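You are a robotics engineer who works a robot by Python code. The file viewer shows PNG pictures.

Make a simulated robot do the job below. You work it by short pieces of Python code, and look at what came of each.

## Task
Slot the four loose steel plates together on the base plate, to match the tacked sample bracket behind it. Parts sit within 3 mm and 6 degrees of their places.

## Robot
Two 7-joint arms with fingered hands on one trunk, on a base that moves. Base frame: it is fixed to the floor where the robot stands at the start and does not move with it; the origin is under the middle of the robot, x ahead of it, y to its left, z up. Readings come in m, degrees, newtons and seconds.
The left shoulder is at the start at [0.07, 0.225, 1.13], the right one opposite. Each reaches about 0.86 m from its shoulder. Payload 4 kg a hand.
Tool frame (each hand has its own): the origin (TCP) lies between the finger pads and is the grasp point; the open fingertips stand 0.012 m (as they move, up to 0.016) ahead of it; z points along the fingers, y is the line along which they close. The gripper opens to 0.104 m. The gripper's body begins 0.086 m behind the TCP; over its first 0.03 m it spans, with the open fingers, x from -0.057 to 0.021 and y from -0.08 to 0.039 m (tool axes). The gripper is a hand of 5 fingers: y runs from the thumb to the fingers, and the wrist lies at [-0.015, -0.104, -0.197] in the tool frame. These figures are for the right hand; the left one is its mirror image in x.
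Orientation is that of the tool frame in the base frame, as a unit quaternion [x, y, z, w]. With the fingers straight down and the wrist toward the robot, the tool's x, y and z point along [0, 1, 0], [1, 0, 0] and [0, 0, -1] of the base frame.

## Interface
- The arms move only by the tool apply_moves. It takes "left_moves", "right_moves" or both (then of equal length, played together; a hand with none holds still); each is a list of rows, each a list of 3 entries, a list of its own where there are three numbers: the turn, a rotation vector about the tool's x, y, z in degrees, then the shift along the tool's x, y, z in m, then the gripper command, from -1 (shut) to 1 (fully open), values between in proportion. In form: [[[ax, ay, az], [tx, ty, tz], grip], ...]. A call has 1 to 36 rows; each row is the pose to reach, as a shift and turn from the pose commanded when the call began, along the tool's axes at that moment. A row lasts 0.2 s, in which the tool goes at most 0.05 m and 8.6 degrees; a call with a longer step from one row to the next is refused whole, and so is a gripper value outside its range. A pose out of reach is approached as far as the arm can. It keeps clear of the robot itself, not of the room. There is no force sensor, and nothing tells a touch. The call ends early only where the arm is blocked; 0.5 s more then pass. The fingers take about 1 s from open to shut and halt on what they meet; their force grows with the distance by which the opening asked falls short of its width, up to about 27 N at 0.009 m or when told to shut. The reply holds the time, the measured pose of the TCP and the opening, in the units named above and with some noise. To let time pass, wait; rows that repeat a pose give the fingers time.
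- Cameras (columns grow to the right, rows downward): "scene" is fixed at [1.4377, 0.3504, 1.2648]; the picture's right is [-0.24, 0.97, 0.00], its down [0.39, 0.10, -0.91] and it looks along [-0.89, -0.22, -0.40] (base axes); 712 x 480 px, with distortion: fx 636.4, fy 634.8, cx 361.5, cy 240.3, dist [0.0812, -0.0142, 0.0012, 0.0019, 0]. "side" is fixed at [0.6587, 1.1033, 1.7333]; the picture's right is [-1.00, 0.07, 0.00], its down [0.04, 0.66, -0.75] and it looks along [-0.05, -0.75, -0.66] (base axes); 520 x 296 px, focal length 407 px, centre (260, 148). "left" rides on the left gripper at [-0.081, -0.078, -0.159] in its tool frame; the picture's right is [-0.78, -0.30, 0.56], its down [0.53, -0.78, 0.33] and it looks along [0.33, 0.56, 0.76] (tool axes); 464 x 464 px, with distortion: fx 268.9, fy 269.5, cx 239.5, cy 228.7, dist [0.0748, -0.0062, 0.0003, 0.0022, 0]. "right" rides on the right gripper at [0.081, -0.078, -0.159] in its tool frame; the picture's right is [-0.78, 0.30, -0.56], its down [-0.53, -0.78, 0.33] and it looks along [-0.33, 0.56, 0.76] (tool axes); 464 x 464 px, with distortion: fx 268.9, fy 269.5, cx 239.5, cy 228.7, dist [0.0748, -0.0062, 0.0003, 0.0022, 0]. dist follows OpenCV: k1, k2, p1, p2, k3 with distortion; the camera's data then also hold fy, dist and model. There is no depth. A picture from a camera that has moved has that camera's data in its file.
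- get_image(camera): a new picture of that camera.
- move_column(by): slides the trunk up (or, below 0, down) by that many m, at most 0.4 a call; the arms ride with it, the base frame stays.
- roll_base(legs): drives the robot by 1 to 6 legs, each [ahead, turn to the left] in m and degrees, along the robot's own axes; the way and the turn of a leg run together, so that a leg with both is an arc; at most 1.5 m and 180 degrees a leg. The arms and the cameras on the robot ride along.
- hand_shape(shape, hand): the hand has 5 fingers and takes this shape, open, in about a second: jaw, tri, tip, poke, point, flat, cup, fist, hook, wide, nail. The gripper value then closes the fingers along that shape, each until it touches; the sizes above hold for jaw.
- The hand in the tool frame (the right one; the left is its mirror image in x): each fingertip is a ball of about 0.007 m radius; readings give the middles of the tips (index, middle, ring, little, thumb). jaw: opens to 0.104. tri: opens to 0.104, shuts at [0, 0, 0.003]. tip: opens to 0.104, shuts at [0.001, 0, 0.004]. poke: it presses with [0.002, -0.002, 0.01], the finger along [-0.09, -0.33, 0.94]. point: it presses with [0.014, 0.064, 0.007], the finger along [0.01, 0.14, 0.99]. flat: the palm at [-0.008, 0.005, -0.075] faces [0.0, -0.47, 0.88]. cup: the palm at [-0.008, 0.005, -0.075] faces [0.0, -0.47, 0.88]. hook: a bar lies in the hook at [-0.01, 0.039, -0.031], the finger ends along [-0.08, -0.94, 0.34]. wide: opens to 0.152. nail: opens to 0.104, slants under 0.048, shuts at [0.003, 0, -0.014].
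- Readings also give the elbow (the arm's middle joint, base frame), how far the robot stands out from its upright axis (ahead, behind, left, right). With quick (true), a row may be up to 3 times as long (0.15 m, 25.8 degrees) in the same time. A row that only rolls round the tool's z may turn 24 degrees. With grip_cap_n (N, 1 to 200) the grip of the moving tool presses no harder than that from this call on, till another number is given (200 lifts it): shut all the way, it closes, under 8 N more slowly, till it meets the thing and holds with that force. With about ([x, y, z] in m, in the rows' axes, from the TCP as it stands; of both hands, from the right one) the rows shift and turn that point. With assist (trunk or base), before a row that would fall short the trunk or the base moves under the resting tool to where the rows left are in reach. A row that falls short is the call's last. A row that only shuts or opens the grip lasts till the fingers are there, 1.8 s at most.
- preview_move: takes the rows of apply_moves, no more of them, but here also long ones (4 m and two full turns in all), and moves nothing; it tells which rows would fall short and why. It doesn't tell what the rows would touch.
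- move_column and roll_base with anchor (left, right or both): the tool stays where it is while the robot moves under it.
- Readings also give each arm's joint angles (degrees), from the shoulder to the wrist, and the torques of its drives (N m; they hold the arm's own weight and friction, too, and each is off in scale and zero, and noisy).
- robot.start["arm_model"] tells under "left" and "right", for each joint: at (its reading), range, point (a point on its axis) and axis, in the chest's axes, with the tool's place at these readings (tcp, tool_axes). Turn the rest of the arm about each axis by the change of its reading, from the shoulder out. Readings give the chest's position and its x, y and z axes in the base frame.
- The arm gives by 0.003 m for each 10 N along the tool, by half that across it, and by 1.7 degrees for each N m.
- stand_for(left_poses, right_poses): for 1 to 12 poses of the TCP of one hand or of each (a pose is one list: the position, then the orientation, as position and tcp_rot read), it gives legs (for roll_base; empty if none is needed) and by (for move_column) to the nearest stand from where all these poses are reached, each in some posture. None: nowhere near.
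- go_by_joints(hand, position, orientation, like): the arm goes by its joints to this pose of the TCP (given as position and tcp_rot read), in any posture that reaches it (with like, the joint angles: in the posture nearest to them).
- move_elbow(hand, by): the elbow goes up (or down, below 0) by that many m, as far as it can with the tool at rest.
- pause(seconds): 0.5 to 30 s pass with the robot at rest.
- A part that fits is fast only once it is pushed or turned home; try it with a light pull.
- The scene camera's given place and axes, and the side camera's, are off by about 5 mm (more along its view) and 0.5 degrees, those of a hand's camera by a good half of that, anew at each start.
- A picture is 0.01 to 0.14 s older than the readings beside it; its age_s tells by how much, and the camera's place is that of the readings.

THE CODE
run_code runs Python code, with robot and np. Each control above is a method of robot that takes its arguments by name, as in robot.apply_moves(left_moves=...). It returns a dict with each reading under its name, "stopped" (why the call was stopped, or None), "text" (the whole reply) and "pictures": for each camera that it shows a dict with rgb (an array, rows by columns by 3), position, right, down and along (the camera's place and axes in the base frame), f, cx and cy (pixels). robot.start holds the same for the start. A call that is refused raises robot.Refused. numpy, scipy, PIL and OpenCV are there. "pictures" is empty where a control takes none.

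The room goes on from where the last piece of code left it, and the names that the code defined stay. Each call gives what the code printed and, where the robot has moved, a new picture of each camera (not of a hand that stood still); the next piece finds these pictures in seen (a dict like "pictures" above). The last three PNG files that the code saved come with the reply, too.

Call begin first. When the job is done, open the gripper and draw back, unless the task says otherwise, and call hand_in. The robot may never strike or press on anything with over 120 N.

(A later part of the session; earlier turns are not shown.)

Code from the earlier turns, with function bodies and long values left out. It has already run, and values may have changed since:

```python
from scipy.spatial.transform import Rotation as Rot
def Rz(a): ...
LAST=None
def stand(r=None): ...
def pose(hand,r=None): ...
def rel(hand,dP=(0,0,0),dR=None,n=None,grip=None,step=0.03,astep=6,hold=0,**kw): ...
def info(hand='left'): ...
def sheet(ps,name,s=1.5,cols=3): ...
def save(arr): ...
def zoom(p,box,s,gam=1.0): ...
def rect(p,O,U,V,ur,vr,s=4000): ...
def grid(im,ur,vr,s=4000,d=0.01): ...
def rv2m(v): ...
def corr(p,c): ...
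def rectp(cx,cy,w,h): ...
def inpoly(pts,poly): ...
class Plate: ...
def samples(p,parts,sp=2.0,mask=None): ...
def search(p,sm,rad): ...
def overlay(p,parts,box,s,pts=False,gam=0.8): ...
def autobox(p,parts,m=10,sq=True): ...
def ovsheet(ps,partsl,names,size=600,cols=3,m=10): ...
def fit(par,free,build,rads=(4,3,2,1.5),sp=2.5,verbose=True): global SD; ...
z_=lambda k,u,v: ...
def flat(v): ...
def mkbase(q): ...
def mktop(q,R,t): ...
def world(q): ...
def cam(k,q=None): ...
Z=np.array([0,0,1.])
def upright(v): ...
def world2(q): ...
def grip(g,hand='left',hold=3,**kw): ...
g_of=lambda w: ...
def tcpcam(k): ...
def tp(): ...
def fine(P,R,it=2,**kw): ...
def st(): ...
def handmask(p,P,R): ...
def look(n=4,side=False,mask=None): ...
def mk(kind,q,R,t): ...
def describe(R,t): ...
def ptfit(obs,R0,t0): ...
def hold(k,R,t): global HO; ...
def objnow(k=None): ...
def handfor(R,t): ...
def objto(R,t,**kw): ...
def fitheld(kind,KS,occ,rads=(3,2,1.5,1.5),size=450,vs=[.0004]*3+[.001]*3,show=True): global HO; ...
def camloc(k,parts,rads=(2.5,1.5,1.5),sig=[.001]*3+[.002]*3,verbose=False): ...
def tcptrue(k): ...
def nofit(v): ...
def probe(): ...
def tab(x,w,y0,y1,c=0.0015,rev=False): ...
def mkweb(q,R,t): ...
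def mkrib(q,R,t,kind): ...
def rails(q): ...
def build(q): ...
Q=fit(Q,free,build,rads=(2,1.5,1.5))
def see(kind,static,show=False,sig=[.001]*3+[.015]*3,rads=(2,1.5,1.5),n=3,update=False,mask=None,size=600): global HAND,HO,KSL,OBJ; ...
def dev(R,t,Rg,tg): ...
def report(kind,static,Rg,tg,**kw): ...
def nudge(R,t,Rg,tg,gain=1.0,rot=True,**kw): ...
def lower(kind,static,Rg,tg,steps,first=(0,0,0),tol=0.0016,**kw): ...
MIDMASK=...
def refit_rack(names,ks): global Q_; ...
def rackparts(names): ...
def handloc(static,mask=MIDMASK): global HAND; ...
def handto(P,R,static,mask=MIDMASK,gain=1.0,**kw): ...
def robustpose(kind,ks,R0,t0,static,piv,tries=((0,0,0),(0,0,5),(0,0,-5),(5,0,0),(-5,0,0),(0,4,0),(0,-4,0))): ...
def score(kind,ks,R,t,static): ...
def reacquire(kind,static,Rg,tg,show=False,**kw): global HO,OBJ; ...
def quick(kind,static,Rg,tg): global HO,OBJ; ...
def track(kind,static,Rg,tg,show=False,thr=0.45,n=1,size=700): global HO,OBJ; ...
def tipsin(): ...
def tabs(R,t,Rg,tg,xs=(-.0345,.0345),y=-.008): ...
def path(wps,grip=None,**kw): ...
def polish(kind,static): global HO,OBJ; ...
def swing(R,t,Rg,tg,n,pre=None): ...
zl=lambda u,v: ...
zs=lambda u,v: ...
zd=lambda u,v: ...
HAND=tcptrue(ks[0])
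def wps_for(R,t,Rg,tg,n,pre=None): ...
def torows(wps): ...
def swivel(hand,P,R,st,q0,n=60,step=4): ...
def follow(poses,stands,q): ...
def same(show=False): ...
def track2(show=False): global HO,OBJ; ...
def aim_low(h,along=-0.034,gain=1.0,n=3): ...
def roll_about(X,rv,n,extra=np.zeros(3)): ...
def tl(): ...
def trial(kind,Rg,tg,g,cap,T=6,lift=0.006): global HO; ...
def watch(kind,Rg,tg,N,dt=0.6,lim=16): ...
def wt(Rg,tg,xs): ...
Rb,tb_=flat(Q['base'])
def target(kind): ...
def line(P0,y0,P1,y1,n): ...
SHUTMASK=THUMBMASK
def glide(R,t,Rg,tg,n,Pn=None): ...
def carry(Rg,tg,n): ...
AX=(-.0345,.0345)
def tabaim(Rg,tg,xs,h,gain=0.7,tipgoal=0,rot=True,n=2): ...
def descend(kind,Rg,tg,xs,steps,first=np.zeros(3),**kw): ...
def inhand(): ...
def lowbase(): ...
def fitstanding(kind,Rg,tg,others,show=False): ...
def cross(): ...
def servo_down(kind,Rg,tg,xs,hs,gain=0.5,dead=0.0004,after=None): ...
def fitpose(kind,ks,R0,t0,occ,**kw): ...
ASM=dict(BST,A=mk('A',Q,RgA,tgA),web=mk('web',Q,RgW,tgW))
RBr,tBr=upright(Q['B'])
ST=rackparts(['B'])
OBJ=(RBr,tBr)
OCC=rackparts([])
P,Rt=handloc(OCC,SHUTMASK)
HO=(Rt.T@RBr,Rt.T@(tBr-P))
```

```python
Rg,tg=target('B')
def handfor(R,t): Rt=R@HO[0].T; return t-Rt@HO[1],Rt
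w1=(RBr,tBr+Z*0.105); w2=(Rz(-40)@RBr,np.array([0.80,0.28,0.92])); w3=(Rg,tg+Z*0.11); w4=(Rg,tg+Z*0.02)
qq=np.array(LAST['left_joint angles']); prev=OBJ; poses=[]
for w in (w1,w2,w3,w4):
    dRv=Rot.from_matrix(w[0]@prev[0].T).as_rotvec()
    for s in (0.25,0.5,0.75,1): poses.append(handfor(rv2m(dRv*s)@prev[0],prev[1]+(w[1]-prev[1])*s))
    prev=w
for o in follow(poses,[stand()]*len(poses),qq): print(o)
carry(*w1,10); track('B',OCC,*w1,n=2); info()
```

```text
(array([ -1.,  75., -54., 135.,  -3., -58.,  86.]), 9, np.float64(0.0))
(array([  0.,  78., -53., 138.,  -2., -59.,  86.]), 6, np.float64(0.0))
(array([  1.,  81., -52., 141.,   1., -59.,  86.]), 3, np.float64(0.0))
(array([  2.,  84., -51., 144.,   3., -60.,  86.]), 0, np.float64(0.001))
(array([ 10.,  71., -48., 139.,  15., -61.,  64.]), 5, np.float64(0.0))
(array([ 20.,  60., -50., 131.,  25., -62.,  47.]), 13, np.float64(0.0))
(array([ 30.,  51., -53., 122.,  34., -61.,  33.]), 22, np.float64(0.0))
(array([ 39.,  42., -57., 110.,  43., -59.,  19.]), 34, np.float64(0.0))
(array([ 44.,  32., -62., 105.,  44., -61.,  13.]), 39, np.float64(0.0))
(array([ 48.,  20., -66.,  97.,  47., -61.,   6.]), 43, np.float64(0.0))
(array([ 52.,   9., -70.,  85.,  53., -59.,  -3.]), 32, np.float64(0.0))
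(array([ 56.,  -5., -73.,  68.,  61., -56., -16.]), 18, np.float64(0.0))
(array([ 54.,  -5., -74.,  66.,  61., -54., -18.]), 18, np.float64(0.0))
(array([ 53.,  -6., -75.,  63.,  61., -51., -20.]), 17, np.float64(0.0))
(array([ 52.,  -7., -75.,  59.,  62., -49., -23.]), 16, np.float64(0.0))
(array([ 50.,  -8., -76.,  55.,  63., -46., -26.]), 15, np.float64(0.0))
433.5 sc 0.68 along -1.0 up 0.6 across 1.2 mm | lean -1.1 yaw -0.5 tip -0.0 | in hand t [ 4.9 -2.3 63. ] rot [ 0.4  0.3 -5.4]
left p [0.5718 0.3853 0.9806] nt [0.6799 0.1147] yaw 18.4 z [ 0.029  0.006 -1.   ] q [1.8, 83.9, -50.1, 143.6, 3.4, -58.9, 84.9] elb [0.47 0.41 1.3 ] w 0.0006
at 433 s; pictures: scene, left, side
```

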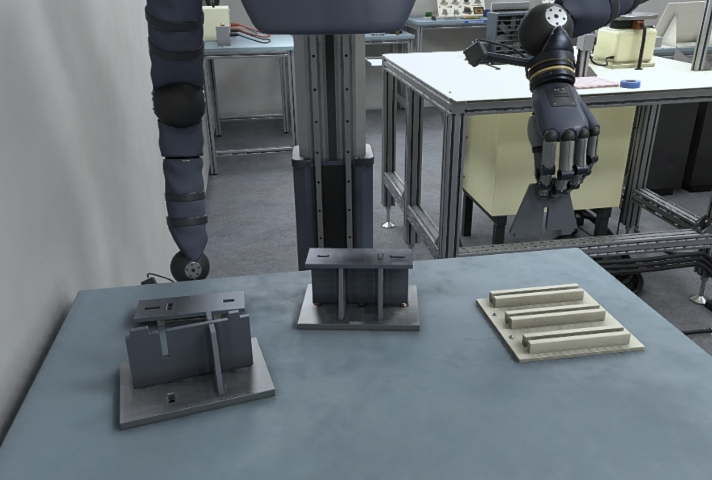

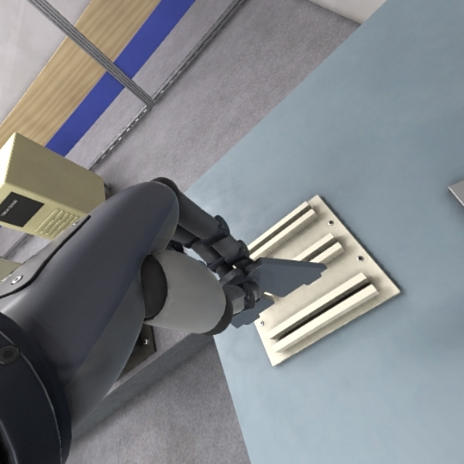

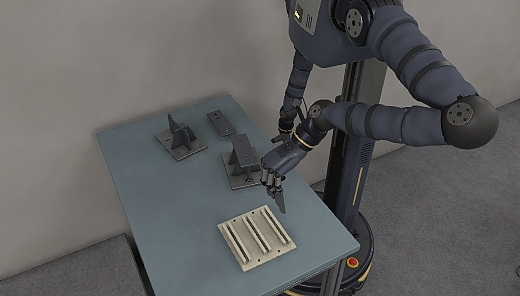

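```python
carry(*w2,18); info()
Pn,Rn=handfor(*w4); P,R=pose('left')
rv=R.T@Rot.from_matrix(Rn@R.T).as_rotvec(degrees=True)
print(robot.preview_move(left_moves=[[list(map(float,rv)),list(map(float,R.T@(Pn+Z*0.09-P))),-1.0],[list(map(float,rv)),list(map(float,R.T@(Pn-P))),-1.0]])['text'][:600])
carry(*w3,22); info()
OCC=dict(ASM); track('B',OCC,Rg,tg,n=2,show=True)
```

```text
left p [0.8001 0.2722 0.98  ] nt [ 0.8411 -0.0826] yaw -21.2 z [ 0.001 -0.009 -1.   ] q [41.3, 41.8, -59.6, 108.4, 44.5, -59.1, 19.2] elb [0.62 0.27 1.16] w 0.0011
every row is in reach
left fingertips at the last pose, as now bent (base frame): [[0.876, -0.044, 0.888], [0.891, -0.036, 0.888], [0.905, -0.026, 0.892], [0.916, -0.018, 0.904], [0.874, -0.027, 0.889]]
left p [ 0.8797 -0.0364  0.9832] nt [ 0.7861 -0.3966] yaw -61.5 z [-0.001 -0.004 -1.   ] q [60.0, -5.1, -77.8, 66.3, 65.4, -54.1, -14.1] elb [0.69 0.   1.19] w 0.0003
442.4 sc 0.55 along 2.0 up 110.7 across 0.6 mm | lean 0.3 yaw 0.3 tip -0.2 | in hand t [ 4.9 -2.6 63.3] rot [ 0.4  0.2 -5.5]
at 442 s; pictures: scene, left, side, p78.png
```

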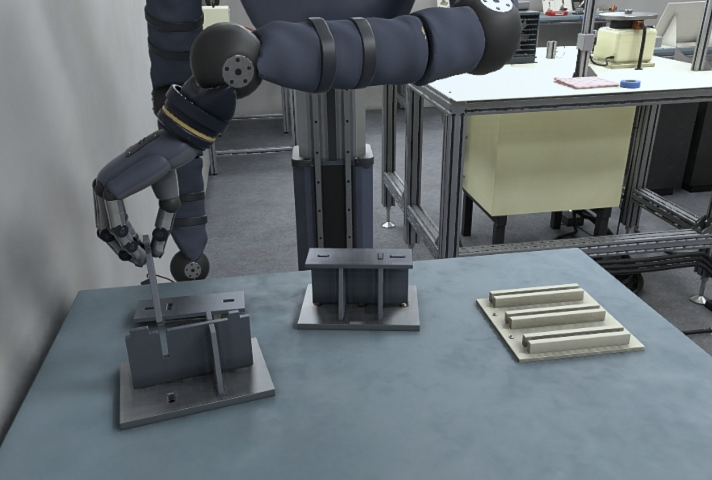

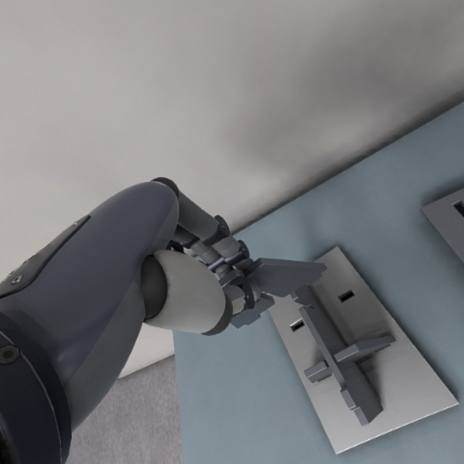

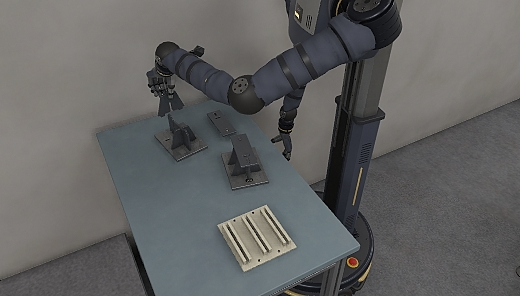

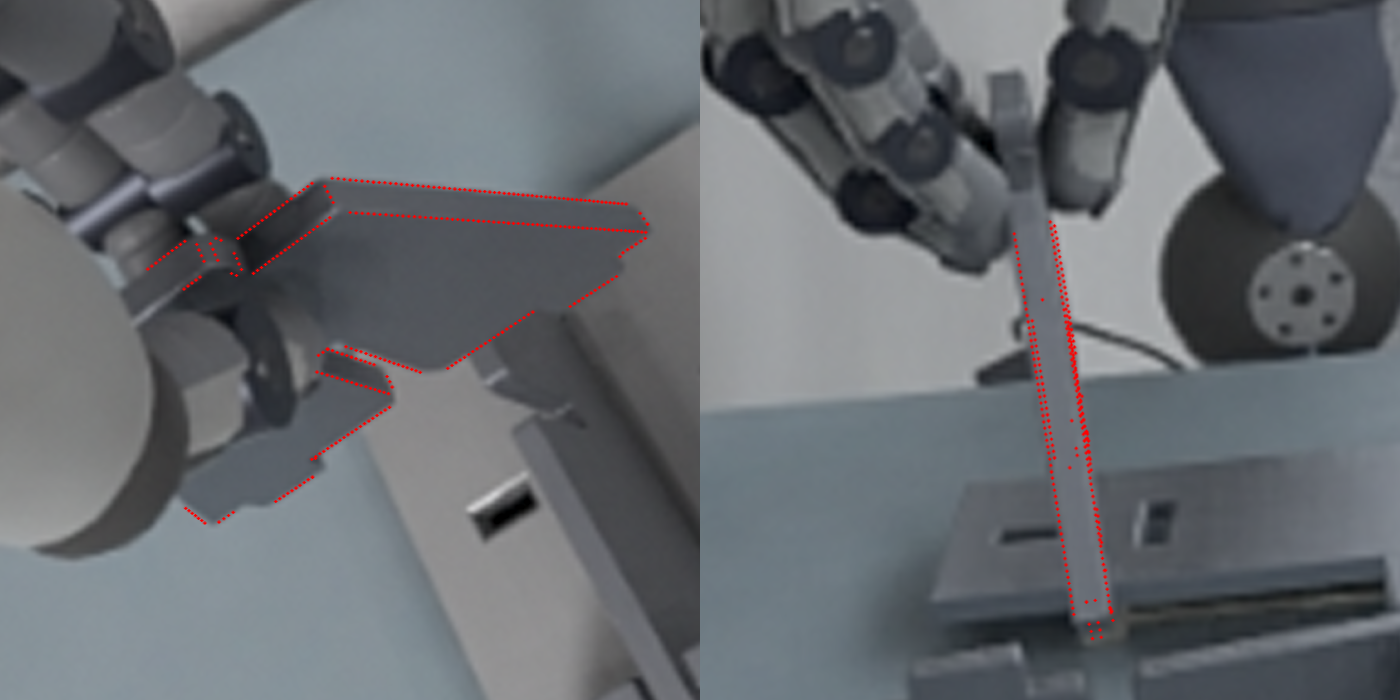

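```python
print(AX, dev(ASM['web'].R,ASM['web'].t,*target('web')))
servo_down('B',Rg,tg,AX,[0.095,0.084,0.078,0.074],gain=0.7)
tipsin()
```

```text
(-0.0345, 0.0345) along 0.0 up 0.0 across 0.0 mm | lean 0.0 yaw 0.0 tip 0.0
444.0 sc 0.53 along -2.4 up 93.3 across -1.0 mm | lean 1.0 yaw -0.0 tip -1.2 | in hand t [ 3.7 -3.3 63. ] rot [ 1.1 -0.8 -5.2]
445.3 sc 0.64 along 0.0 up 85.0 across -1.5 mm | lean 0.0 yaw 1.0 tip -0.1 | in hand t [ 3.8 -3.3 63.3] rot [ 0.9 -0.7 -6.5]
446.2 sc 0.64 along 0.5 up 78.4 across 0.4 mm | lean 0.1 yaw 0.5 tip -0.2 | in hand t [ 3.7 -3.4 63. ] rot [ 0.9 -0.6 -6.5]
446.9 sc 0.55 along -0.1 up 74.2 across 0.7 mm | lean 0.0 yaw 0.2 tip -0.3 | in hand t [ 3.6 -3.3 63.2] rot [ 0.9 -0.7 -6.5]
tips [[-10.1, 59.2, 8.1], [5.8, 59.9, 9.5], [22.3, 63.6, 9.4], [36.7, 75.5, 9.0], [-3.1, 60.2, -7.6]] 0.001
at 447 s; pictures: scene, left, side
```

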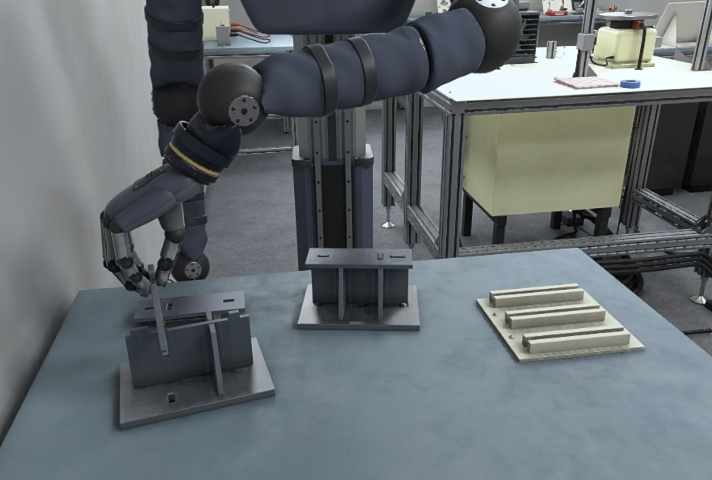

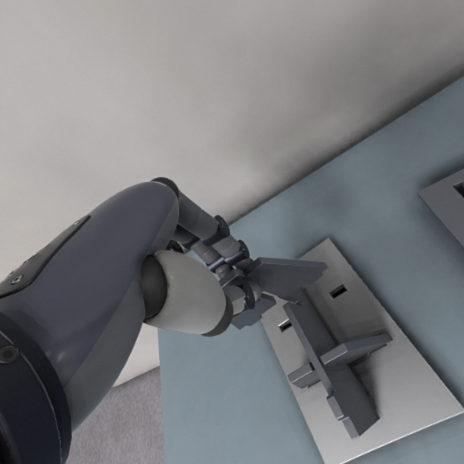

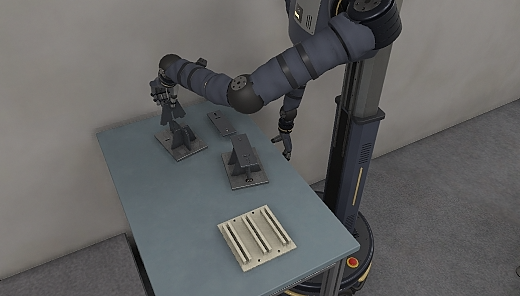

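```python
ok=servo_down('B',Rg,tg,AX,[0.0705,0.066,0.060,0.053,0.046,0.040],gain=0.5)
tipsin(); track('B',OCC,Rg,tg,n=3,show=True)
```

```text
447.5 sc 0.57 along -0.2 up 69.5 across 1.2 mm | lean 0.1 yaw 0.1 tip -0.2 | in hand t [ 4.  -2.9 64. ] rot [ 0.9 -0.7 -6.6]
448.2 sc 0.66 along 0.5 up 66.1 across -0.4 mm | lean -0.1 yaw 0.5 tip -0.5 | in hand t [ 3.7 -2.8 63.9] rot [ 0.7 -0.9 -7. ]
449.2 sc 0.62 along -0.2 up 59.7 across 0.2 mm | lean -0.2 yaw 0.7 tip 0.3 | in hand t [ 3.9 -3.2 63.5] rot [ 0.8 -0.6 -7.2]
450.3 sc 0.55 along -1.4 up 54.1 across -0.2 mm | lean -0.9 yaw -0.8 tip -1.2 | in hand t [ 2.4 -2.1 63.7] rot [-0.  -2.  -6.2]
451.3 sc 0.59 along -3.0 up 45.9 across -0.5 mm | lean -0.1 yaw -0.7 tip -1.4 | in hand t [ 1.  -2.2 63.6] rot [-0.1 -2.6 -5.9]
451.9 sc 0.52 along -0.5 up 40.5 across 0.6 mm | lean -0.5 yaw -0.5 tip -1.1 | in hand t [ 0.3 -2.2 63.2] rot [-0.3 -3.1 -5.7]
tips [[-11.1, 59.0, 9.5], [7.4, 59.8, 9.4], [22.8, 65.0, 8.7], [37.0, 77.0, 9.2], [-2.7, 60.8, -7.5]] 0.001
451.9 sc 0.53 along -0.8 up 40.7 across 0.4 mm | lean -0.4 yaw -0.7 tip -1.3 | in hand t [ 0.1 -2.4 62.9] rot [-0.2 -3.2 -5.5]
at 452 s; pictures: scene, left, side, p79.png
```

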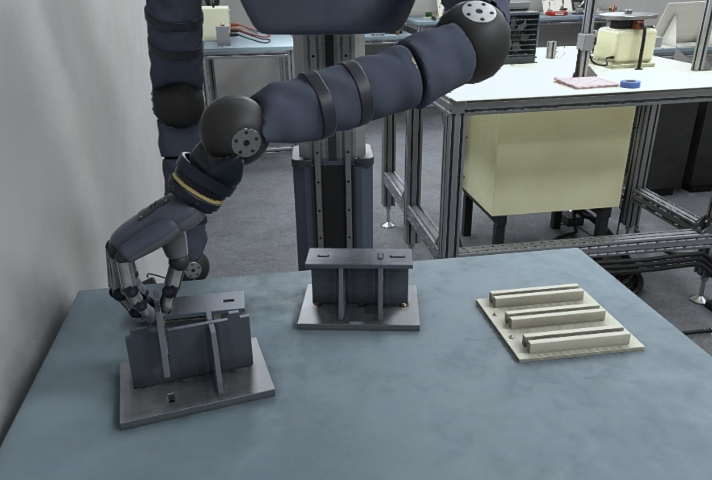

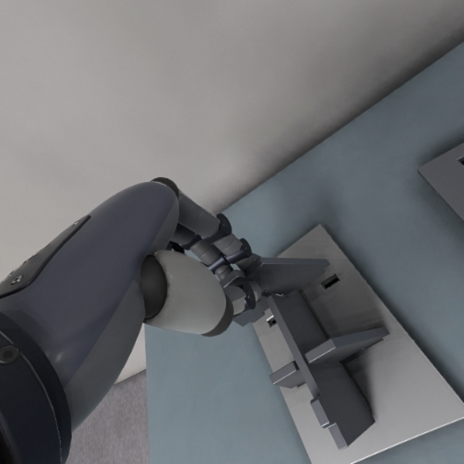

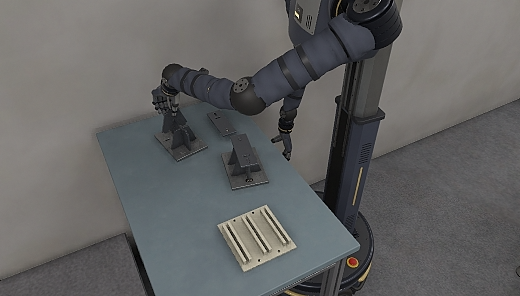

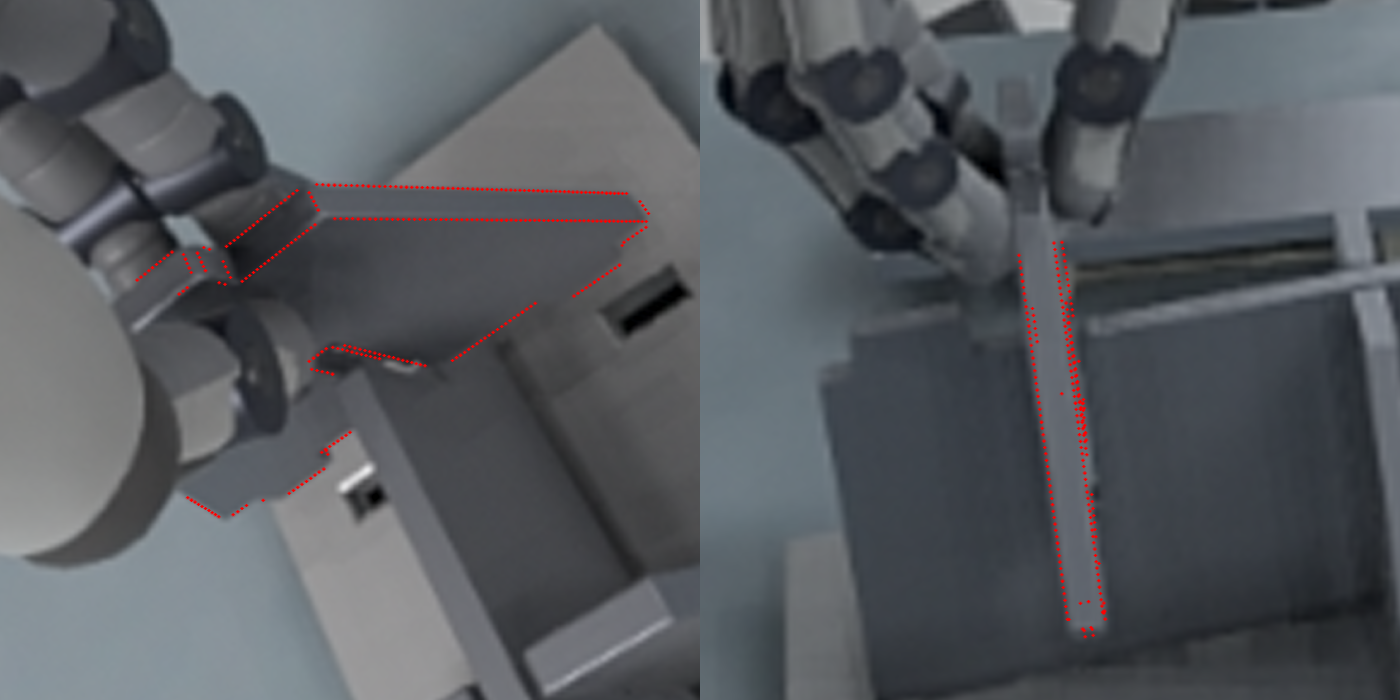

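```python
ok=servo_down('B',Rg,tg,AX,[0.038,0.035,0.032,0.029],gain=0.5,after=lambda:wt(Rg,tg,AX))
tipsin(); track('B',OCC,Rg,tg,n=3,show=True)
```

```text
452.7 sc 0.54 along -1.2 up 38.3 across 0.4 mm | lean -0.1 yaw -0.8 tip -0.3 | in hand t [ 0.4 -2.5 62.6] rot [-0.2 -2.8 -5.4]
      tabs [[-35.7, 38.4, -0.1], [33.3, 38.1, 0.9]]
453.4 sc 0.50 along -1.5 up 35.3 across 0.5 mm | lean -0.3 yaw -0.6 tip -0.5 | in hand t [-0.1 -2.7 62. ] rot [-0.4 -2.9 -5.1]
      tabs [[-36.1, 35.6, 0.2], [32.9, 35.0, 0.9]]
454.9 sc 0.63 along -0.5 up 29.4 across -0.4 mm | lean -0.6 yaw 0.2 tip -0.3 | in hand t [ 0.  -1.3 63.5] rot [-1.2 -2.9 -5.4]
      tabs [[-35.0, 29.5, -0.2], [34.0, 29.2, -0.4]]
455.6 sc 0.63 along -0.4 up 29.2 across -0.4 mm | lean -0.6 yaw 0.2 tip -0.5 | in hand t [-0.2 -1.3 63.5] rot [-1.2 -3.  -5.4]
      tabs [[-34.9, 29.5, -0.2], [34.0, 29.0, -0.4]]
did not follow
tips [[-10.5, 59.2, 9.6], [7.1, 60.3, 10.4], [23.4, 65.2, 8.7], [37.6, 77.2, 9.4], [-2.2, 61.2, -7.3]] 0.001
455.6 sc 0.63 along -0.4 up 29.3 across -0.4 mm | lean -0.6 yaw 0.1 tip -0.6 | in hand t [-0.2 -1.3 63.5] rot [-1.2 -3.1 -5.4]
at 456 s; pictures: scene, left, side, p80.png
```

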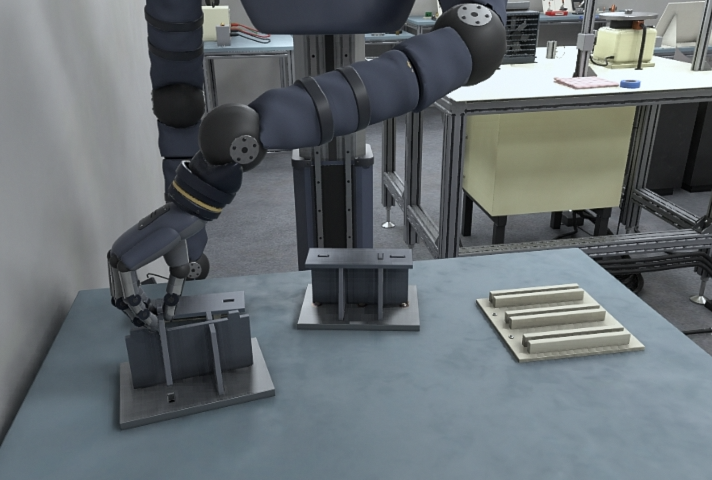

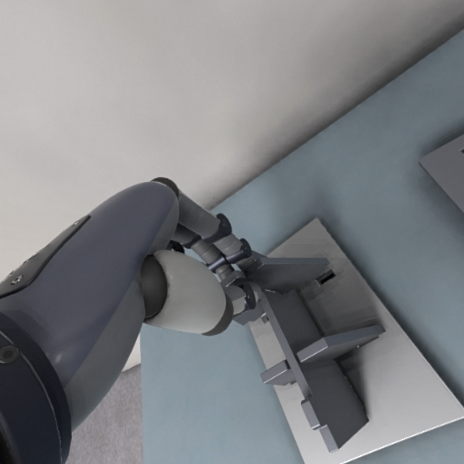

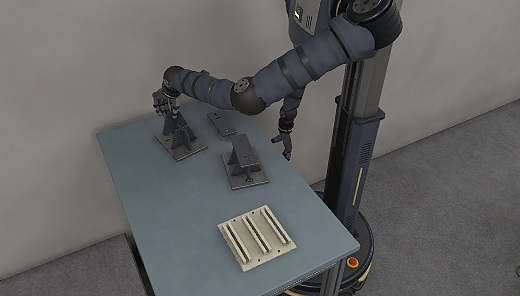

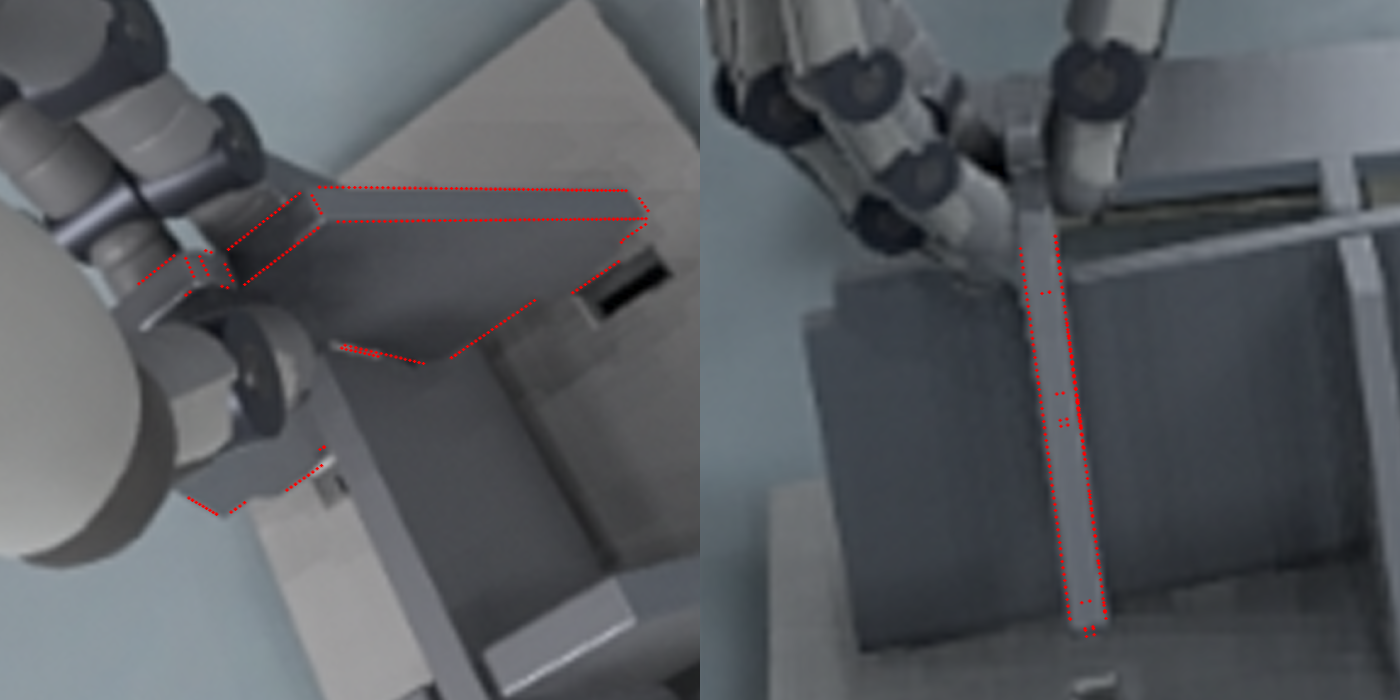

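```python
ok=servo_down('B',Rg,tg,AX,[0.027,0.025,0.023],gain=0.5,after=lambda:(wt(Rg,tg,AX),tipsin(),print('   torq',LAST['left_joint torques'])))
track('B',OCC,Rg,tg,n=3,show=True)
```

```text
456.2 sc 0.65 along -0.0 up 26.3 across -0.9 mm | lean 1.0 yaw 0.9 tip -1.0 | in hand t [-0.7 -2.3 63.9] rot [-0.  -4.1 -6.1]
      tabs [[-34.6, 26.9, -0.5], [34.3, 25.7, -1.6]]
tips [[-11.3, 59.6, 9.3], [6.3, 61.0, 10.3], [22.5, 66.2, 8.7], [36.5, 78.4, 9.3], [-2.8, 61.4, -7.6]] 0.001
   torq [15.73, -6.02, 6.63, 4.02, 0.11, 0.93, 0.28]
456.9 sc 0.61 along 0.2 up 24.8 across -0.8 mm | lean 1.0 yaw 0.7 tip -0.4 | in hand t [-0.4 -2.4 64.2] rot [ 0.1 -4.  -6.4]
      tabs [[-34.4, 25.1, -0.5], [34.6, 24.6, -1.4]]
tips [[-11.4, 60.0, 9.2], [6.1, 61.4, 10.2], [22.3, 66.5, 8.7], [36.4, 78.7, 9.3], [-2.9, 61.7, -7.7]] 0.001
   torq [15.63, -5.7, 6.72, 4.3, 0.1, 0.98, 0.31]
457.8 sc 0.58 along -0.1 up 21.9 across -0.4 mm | lean 0.9 yaw 0.4 tip 0.2 | in hand t [ 0.  -2.8 64.6] rot [ 0.6 -3.6 -6.6]
      tabs [[-34.6, 21.8, -0.3], [34.4, 22.0, -0.8]]
tips [[-11.6, 60.5, 9.0], [5.9, 61.8, 10.1], [22.2, 66.8, 8.7], [36.3, 78.9, 9.2], [-3.0, 62.0, -7.8]] 0.001
   torq [15.53, -6.72, 6.99, 3.75, 0.27, 1.0, 0.29]
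457.8 sc 0.58 along -0.1 up 21.9 across -0.4 mm | lean 0.9 yaw 0.5 tip 0.2 | in hand t [ 0.  -2.8 64.6] rot [ 0.6 -3.7 -6.6]
at 458 s; pictures: scene, left, side, p81.png
```

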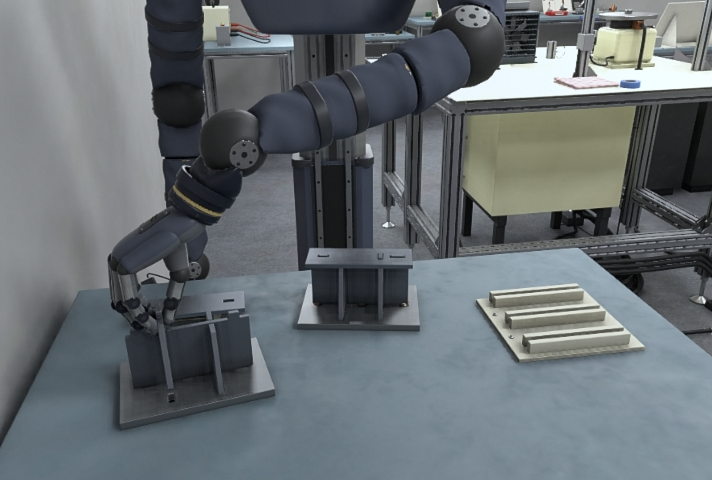

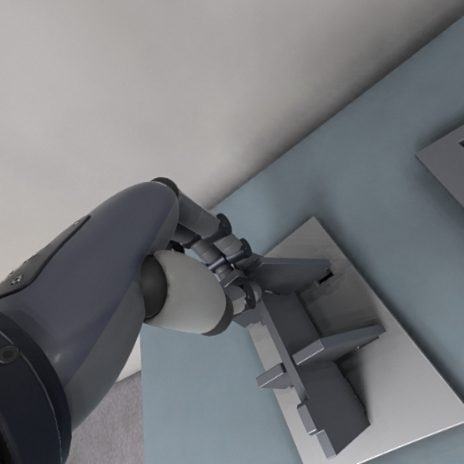

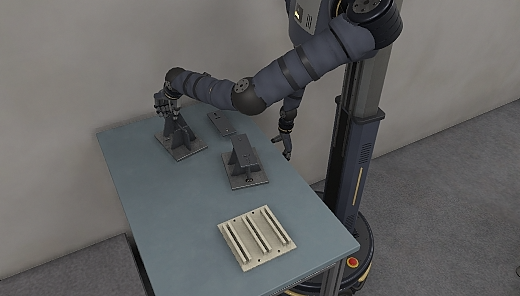

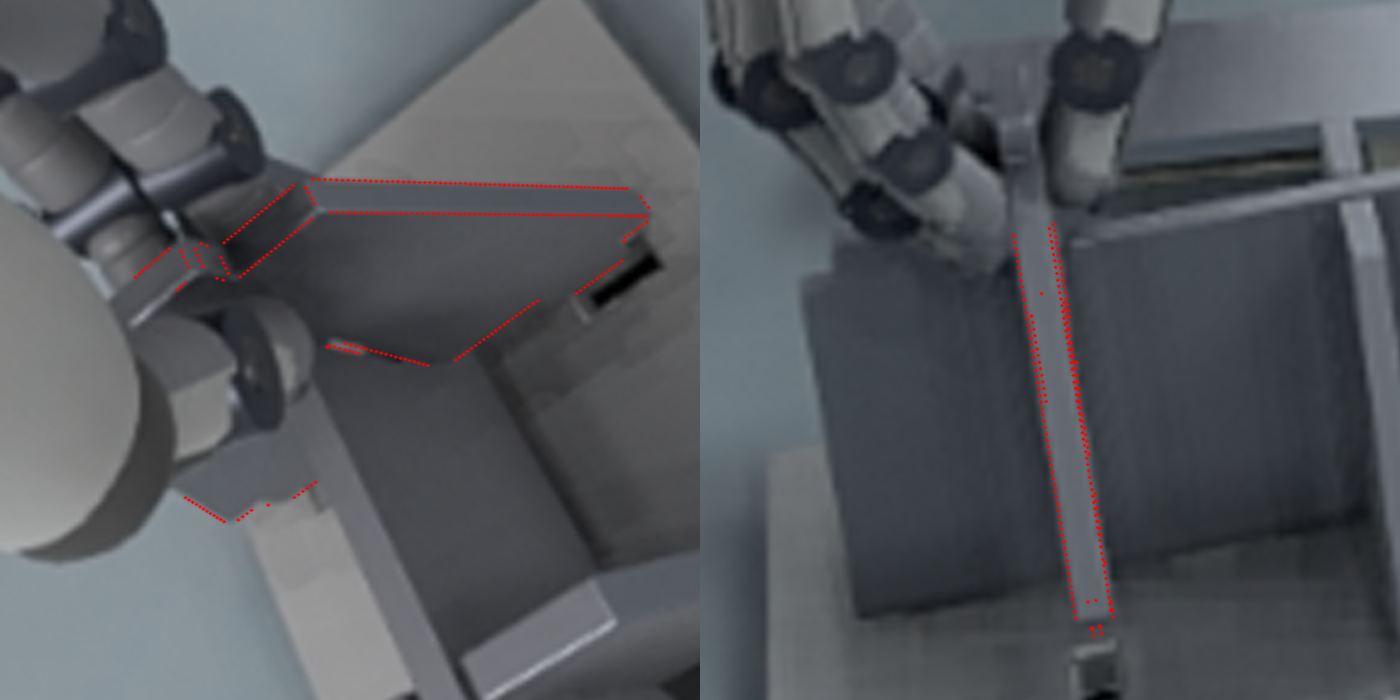

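```python
for c in (9,7):
    grip(-1,hold=1,grip_cap_n=c); track('B',OCC,Rg,tg,n=2); wt(Rg,tg,AX); tipsin()
    if OBJ[1][2]-tg[2]<0.017: break
```

```text
458.4 sc 0.62 along -0.4 up 22.5 across -1.6 mm | lean 1.7 yaw 1.5 tip 0.4 | in hand t [-0.5 -4.  64. ] rot [ 1.5 -3.5 -7.6]
      tabs [[-34.9, 22.3, -0.9], [34.1, 22.7, -2.7]]
tips [[-10.5, 60.2, 8.7], [6.3, 61.3, 10.7], [22.4, 66.2, 9.0], [36.7, 78.3, 10.0], [-2.3, 61.3, -7.5]] 0.0002
459.0 sc 0.66 along -0.1 up 21.8 across -0.6 mm | lean 0.8 yaw 0.9 tip 0.4 | in hand t [-0.1 -3.4 64.7] rot [ 0.5 -3.4 -7. ]
      tabs [[-34.5, 21.6, -0.2], [34.5, 22.1, -1.2]]
tips [[-10.7, 60.8, 9.1], [6.1, 61.8, 10.9], [23.8, 67.6, 8.8], [36.6, 78.8, 10.2], [-2.7, 62.1, -8.6]] 0.0002
at 459 s; pictures: scene, side
```

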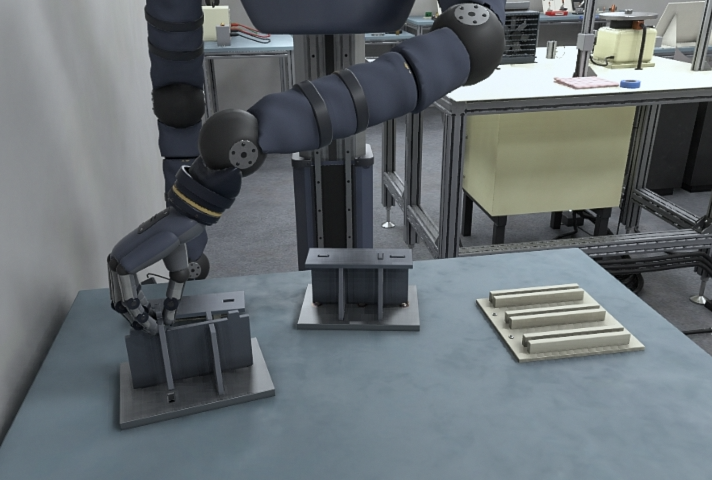

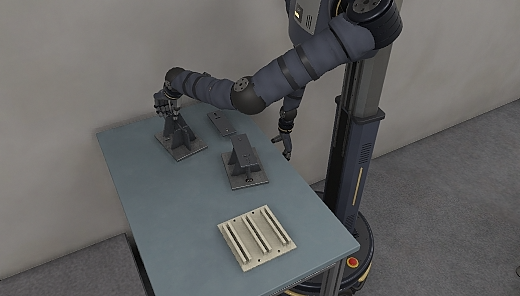

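```python
rel('left',(0,0,0),Rz(-0.8),n=2); track('B',OCC,Rg,tg,n=2); wt(Rg,tg,AX)
for c in (5.5,4.5):
    grip(-1,hold=1,grip_cap_n=c); track('B',OCC,Rg,tg,n=2); wt(Rg,tg,AX); tipsin()
    if OBJ[1][2]-tg[2]<0.017: break
```

```text
459.7 sc 0.66 along -0.3 up 21.6 across -0.6 mm | lean 0.7 yaw 0.9 tip -0.3 | in hand t [-0.6 -3.3 64.6] rot [ 0.4 -4.2 -7.6]
      tabs [[-34.8, 21.8, -0.1], [34.2, 21.5, -1.3]]
460.5 sc 0.61 along -0.4 up 20.9 across -1.7 mm | lean 2.4 yaw 0.6 tip -1.1 | in hand t [-1.1 -4.3 65.3] rot [ 2.1 -5.1 -7.2]
      tabs [[-35.1, 21.6, -1.7], [33.9, 20.3, -2.4]]
tips [[-9.8, 60.2, 8.3], [5.0, 62.8, 10.0], [21.1, 68.0, 8.8], [35.2, 80.7, 9.1], [-3.7, 61.6, -7.9]] 0.0002
461.1 sc 0.60 along -0.5 up 20.5 across -1.4 mm | lean 2.0 yaw -0.0 tip -1.4 | in hand t [-1.3 -4.  65.7] rot [ 1.6 -5.4 -6.6]
      tabs [[-35.2, 21.4, -1.7], [33.7, 19.7, -1.7]]
tips [[-11.4, 61.3, 8.4], [4.9, 63.2, 10.1], [20.9, 68.5, 8.7], [34.9, 81.3, 9.0], [-3.4, 61.4, -9.1]] 0.0002
at 461 s; pictures: scene, side
```

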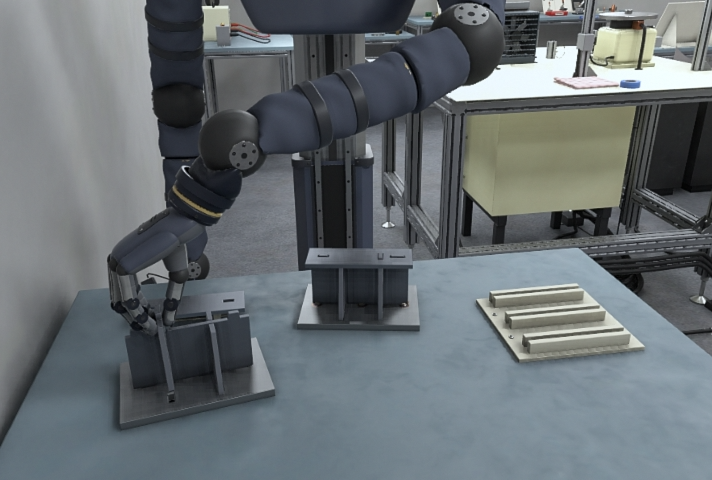

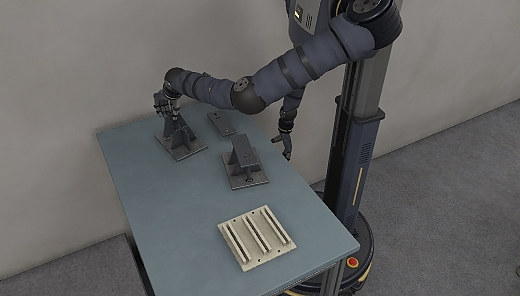

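```python
def straighten(gain=0.8,yp=0.048):
    R,t=OBJ; dR=rv2m(Rot.from_matrix(Rg@R.T).as_rotvec()*gain); X=t+R@np.array([0,yp,0]); d=tg-X; d[2]=0; P=HAND[0]
    rel('left',X+d*gain+dR@(P-X)-P,dR,n=2); track('B',OCC,Rg,tg,n=2); wt(Rg,tg,AX); tipsin()
straighten()
```

```text
461.8 sc 0.58 along -0.2 up 21.1 across 0.4 mm | lean -0.2 yaw -1.4 tip -0.9 | in hand t [-1.6 -2.9 66. ] rot [ 0.7 -5.8 -5.2]
      tabs [[-34.8, 21.6, -0.5], [34.2, 20.5, 1.2]]
tips [[-11.3, 61.5, 8.5], [5.1, 63.5, 9.8], [20.9, 70.1, 9.6], [34.9, 81.8, 8.2], [-3.8, 61.8, -9.2]] 0.0002
at 462 s; pictures: scene, side
```

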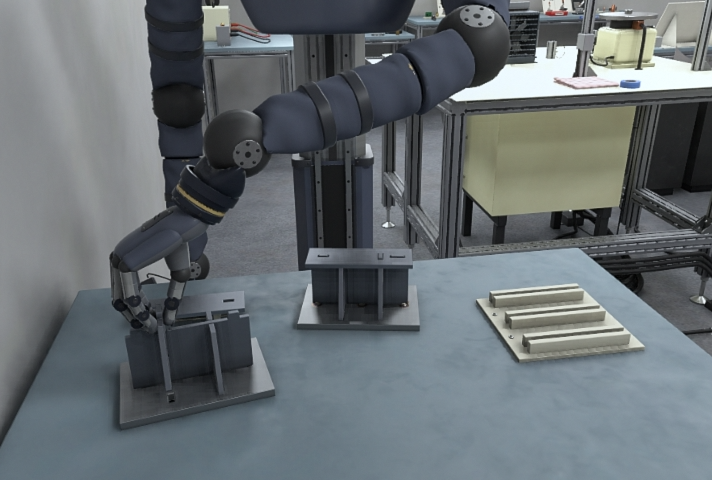

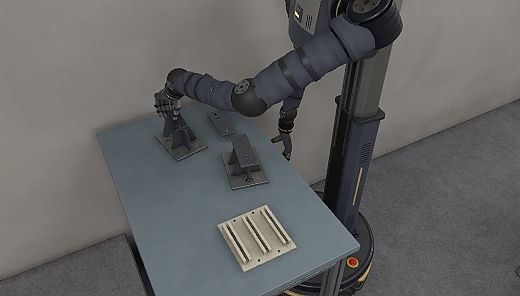

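```python
rel('left',(0,0,0),Rz(1.2),n=2); track('B',OCC,Rg,tg,n=2); wt(Rg,tg,AX); tipsin()
T_=tabs(*OBJ,Rg,tg,AX)
if np.abs(T_[:,2]).max()<0.0012:
    rel('left',Z*0.002,grip=g_of(0.018),n=1,hold=3)
    KSL=look(n=4,mask=MIDMASK); camloc(KSL[0],ASM); HAND=tcptrue(KSL[0])
    best=[]
    for h in (0,0.007):
        R,t=fitpose('B',KSL,Rg,tg+Z*h,ASM,rads=(3,2,1.5),show=False,verbose=False,sig=[.002]*3+[.05]*3); best.append((score('B',KSL,R,t,ASM),R,t)); print(round(best[-1][0],2),dev(R,t,Rg,tg))
    s,R,t=max(best,key=lambda b:b[0]); OBJ=(R,t)
    ovsheet([cam(k) for k in KSL],[dict({k:nofit(v) for k,v in ASM.items()},B=mk('B',Q,R,t))]*2,['B'],size=700)
```

```text
462.5 sc 0.59 along -0.3 up 20.6 across -0.4 mm | lean 0.9 yaw -2.4 tip -0.5 | in hand t [-1.2 -3.9 66.1] rot [ 1.7 -5.4 -3.5]
      tabs [[-34.8, 20.9, -2.0], [34.1, 20.3, 0.9]]
tips [[-11.0, 61.8, 8.7], [6.1, 63.0, 9.2], [21.3, 69.1, 8.7], [35.3, 81.8, 6.6], [-2.9, 62.0, -9.7]] 0.0002
at 463 s; pictures: scene, side
```

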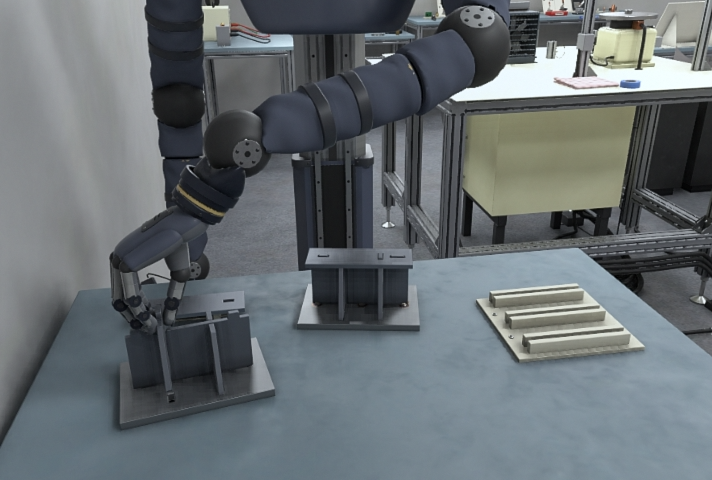

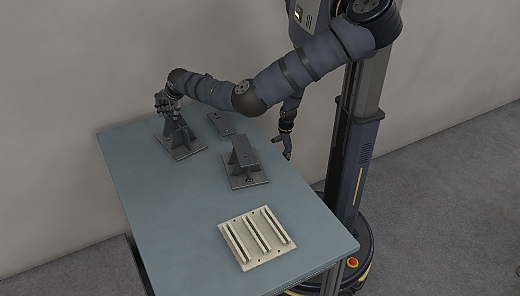

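```python
def seatedfit(kind,Rg,tg,others,hs=(0,0.007)):
    global KSL,HAND,OBJ
    KSL=look(n=4,mask=MIDMASK); camloc(KSL[0],others); HAND=tcptrue(KSL[0]); best=[]
    for h in hs:
        R,t=fitpose(kind,KSL,Rg,tg+Z*h,others,rads=(3,2,1.5),show=False,verbose=False,sig=[.002]*3+[.05]*3); best.append((score(kind,KSL,R,t,others),R,t)); print(round(best[-1][0],2),dev(R,t,Rg,tg))
    s,R,t=max(best,key=lambda b:b[0]); OBJ=(R,t)
    ovsheet([cam(k) for k in KSL],[dict({k:nofit(v) for k,v in others.items()},**{kind:mk(kind,Q,R,t)})]*2,[kind],size=700)
for i in range(4):
    straighten(0.8)
    T_=tabs(*OBJ,Rg,tg,AX)
    if np.abs(T_[:,2]).max()<0.0011:
        rel('left',Z*0.002,grip=g_of(0.018),n=1,hold=3); seatedfit('B',Rg,tg,ASM); break
```

```text
463.4 sc 0.62 along -0.3 up 20.5 across 0.5 mm | lean -0.9 yaw -0.8 tip -0.7 | in hand t [-2.1 -3.2 66. ] rot [ 1.1 -6.4 -3.1]
      tabs [[-34.8, 21.0, 0.1], [34.1, 20.1, 1.0]]
tips [[-10.9, 61.5, 8.7], [6.1, 63.0, 9.1], [21.2, 69.4, 8.5], [35.0, 82.2, 6.5], [-3.0, 62.0, -9.7]] 0.0002
0.63 along 0.6 up -0.5 across 0.4 mm | lean -0.4 yaw -0.2 tip 0.6
0.53 along 2.9 up 6.4 across 0.2 mm | lean -0.1 yaw -0.2 tip 0.5
at 465 s; pictures: scene, left, side, p82.png
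```

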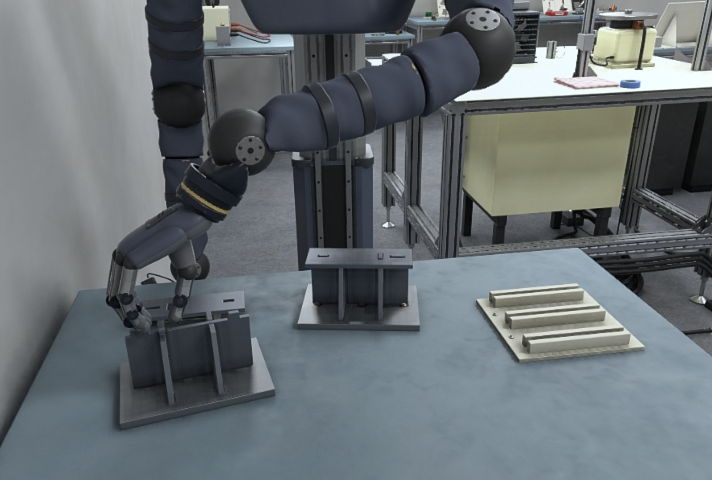

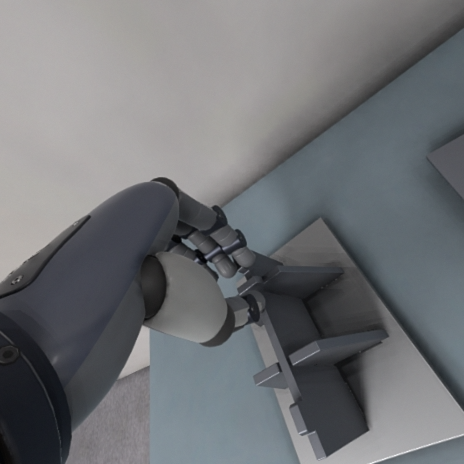

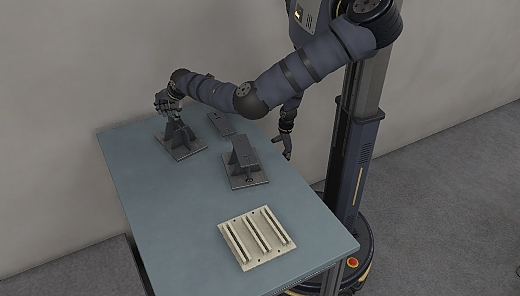

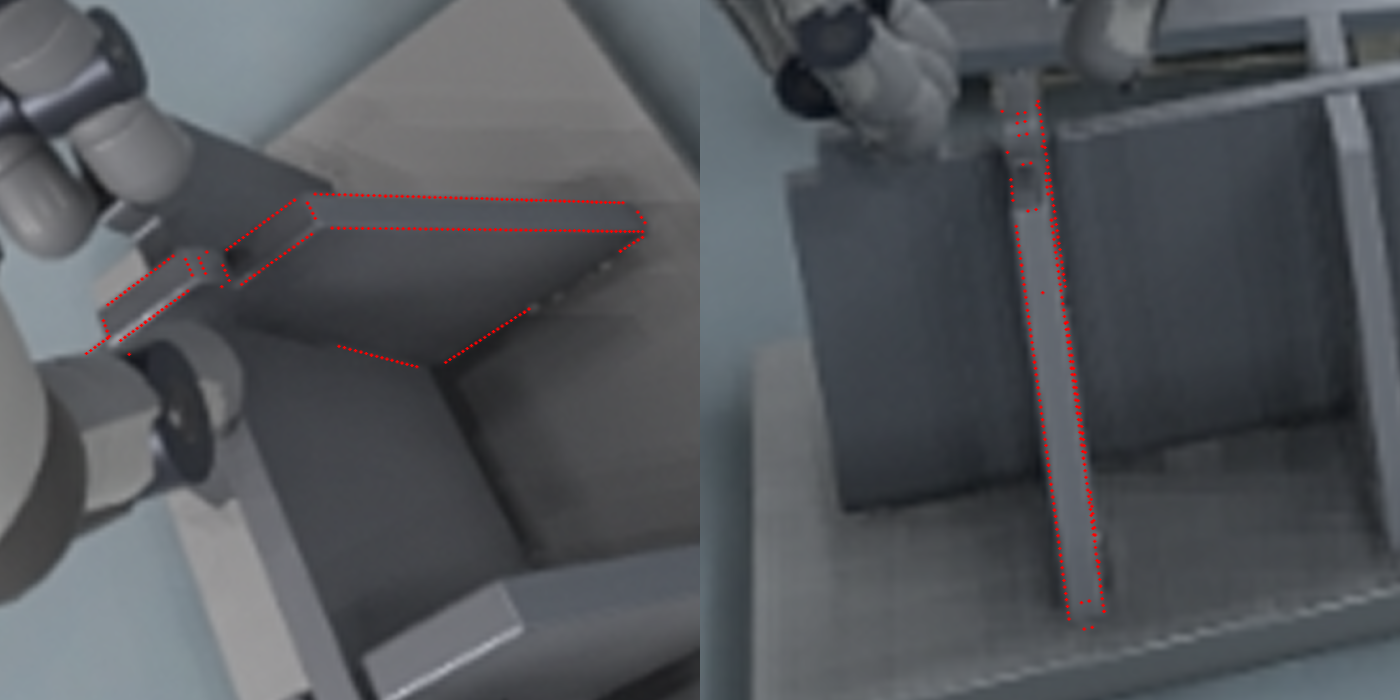

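```python
rel('left',Z*0.02,n=4); rel('left',Z*0.04+Rb[:,0]*0.02,n=4)
RgB,tgB=target('B'); ASM['B']=mk('B',Q,RgB,tgB)
KSL=look(n=6,mask=MIDMASK); camloc(KSL[0],ASM)
RgA_,tgA_=target('A'); RgW_,tgW_=target('web')
for kind,(R_,t_) in dict(B=(RgB,tgB),A=(RgA_,tgA_),web=(RgW_,tgW_)).items():
    oth={k:v for k,v in ASM.items() if k!=kind}
    R,t=fitpose(kind,KSL,R_,t_,oth,rads=(3,2,1.5),show=False,verbose=False,sig=[.002]*3+[.05]*3); print(kind,round(score(kind,KSL,R,t,oth),2),dev(R,t,R_,t_))
ovsheet([cam(k) for k in KSL],[ASM]*2,['web','A','B','base'],size=900)
```

```text
B 0.64 along 0.2 up -0.4 across 0.4 mm | lean -0.3 yaw -0.2 tip 0.2
A 0.69 along -0.1 up 0.3 across 0.2 mm | lean -0.1 yaw -0.5 tip 0.4
web 0.72 along -0.1 up -0.3 across 0.4 mm | lean -0.3 yaw -0.0 tip 0.1
at 467 s; pictures: scene, left, side, p83.png
```

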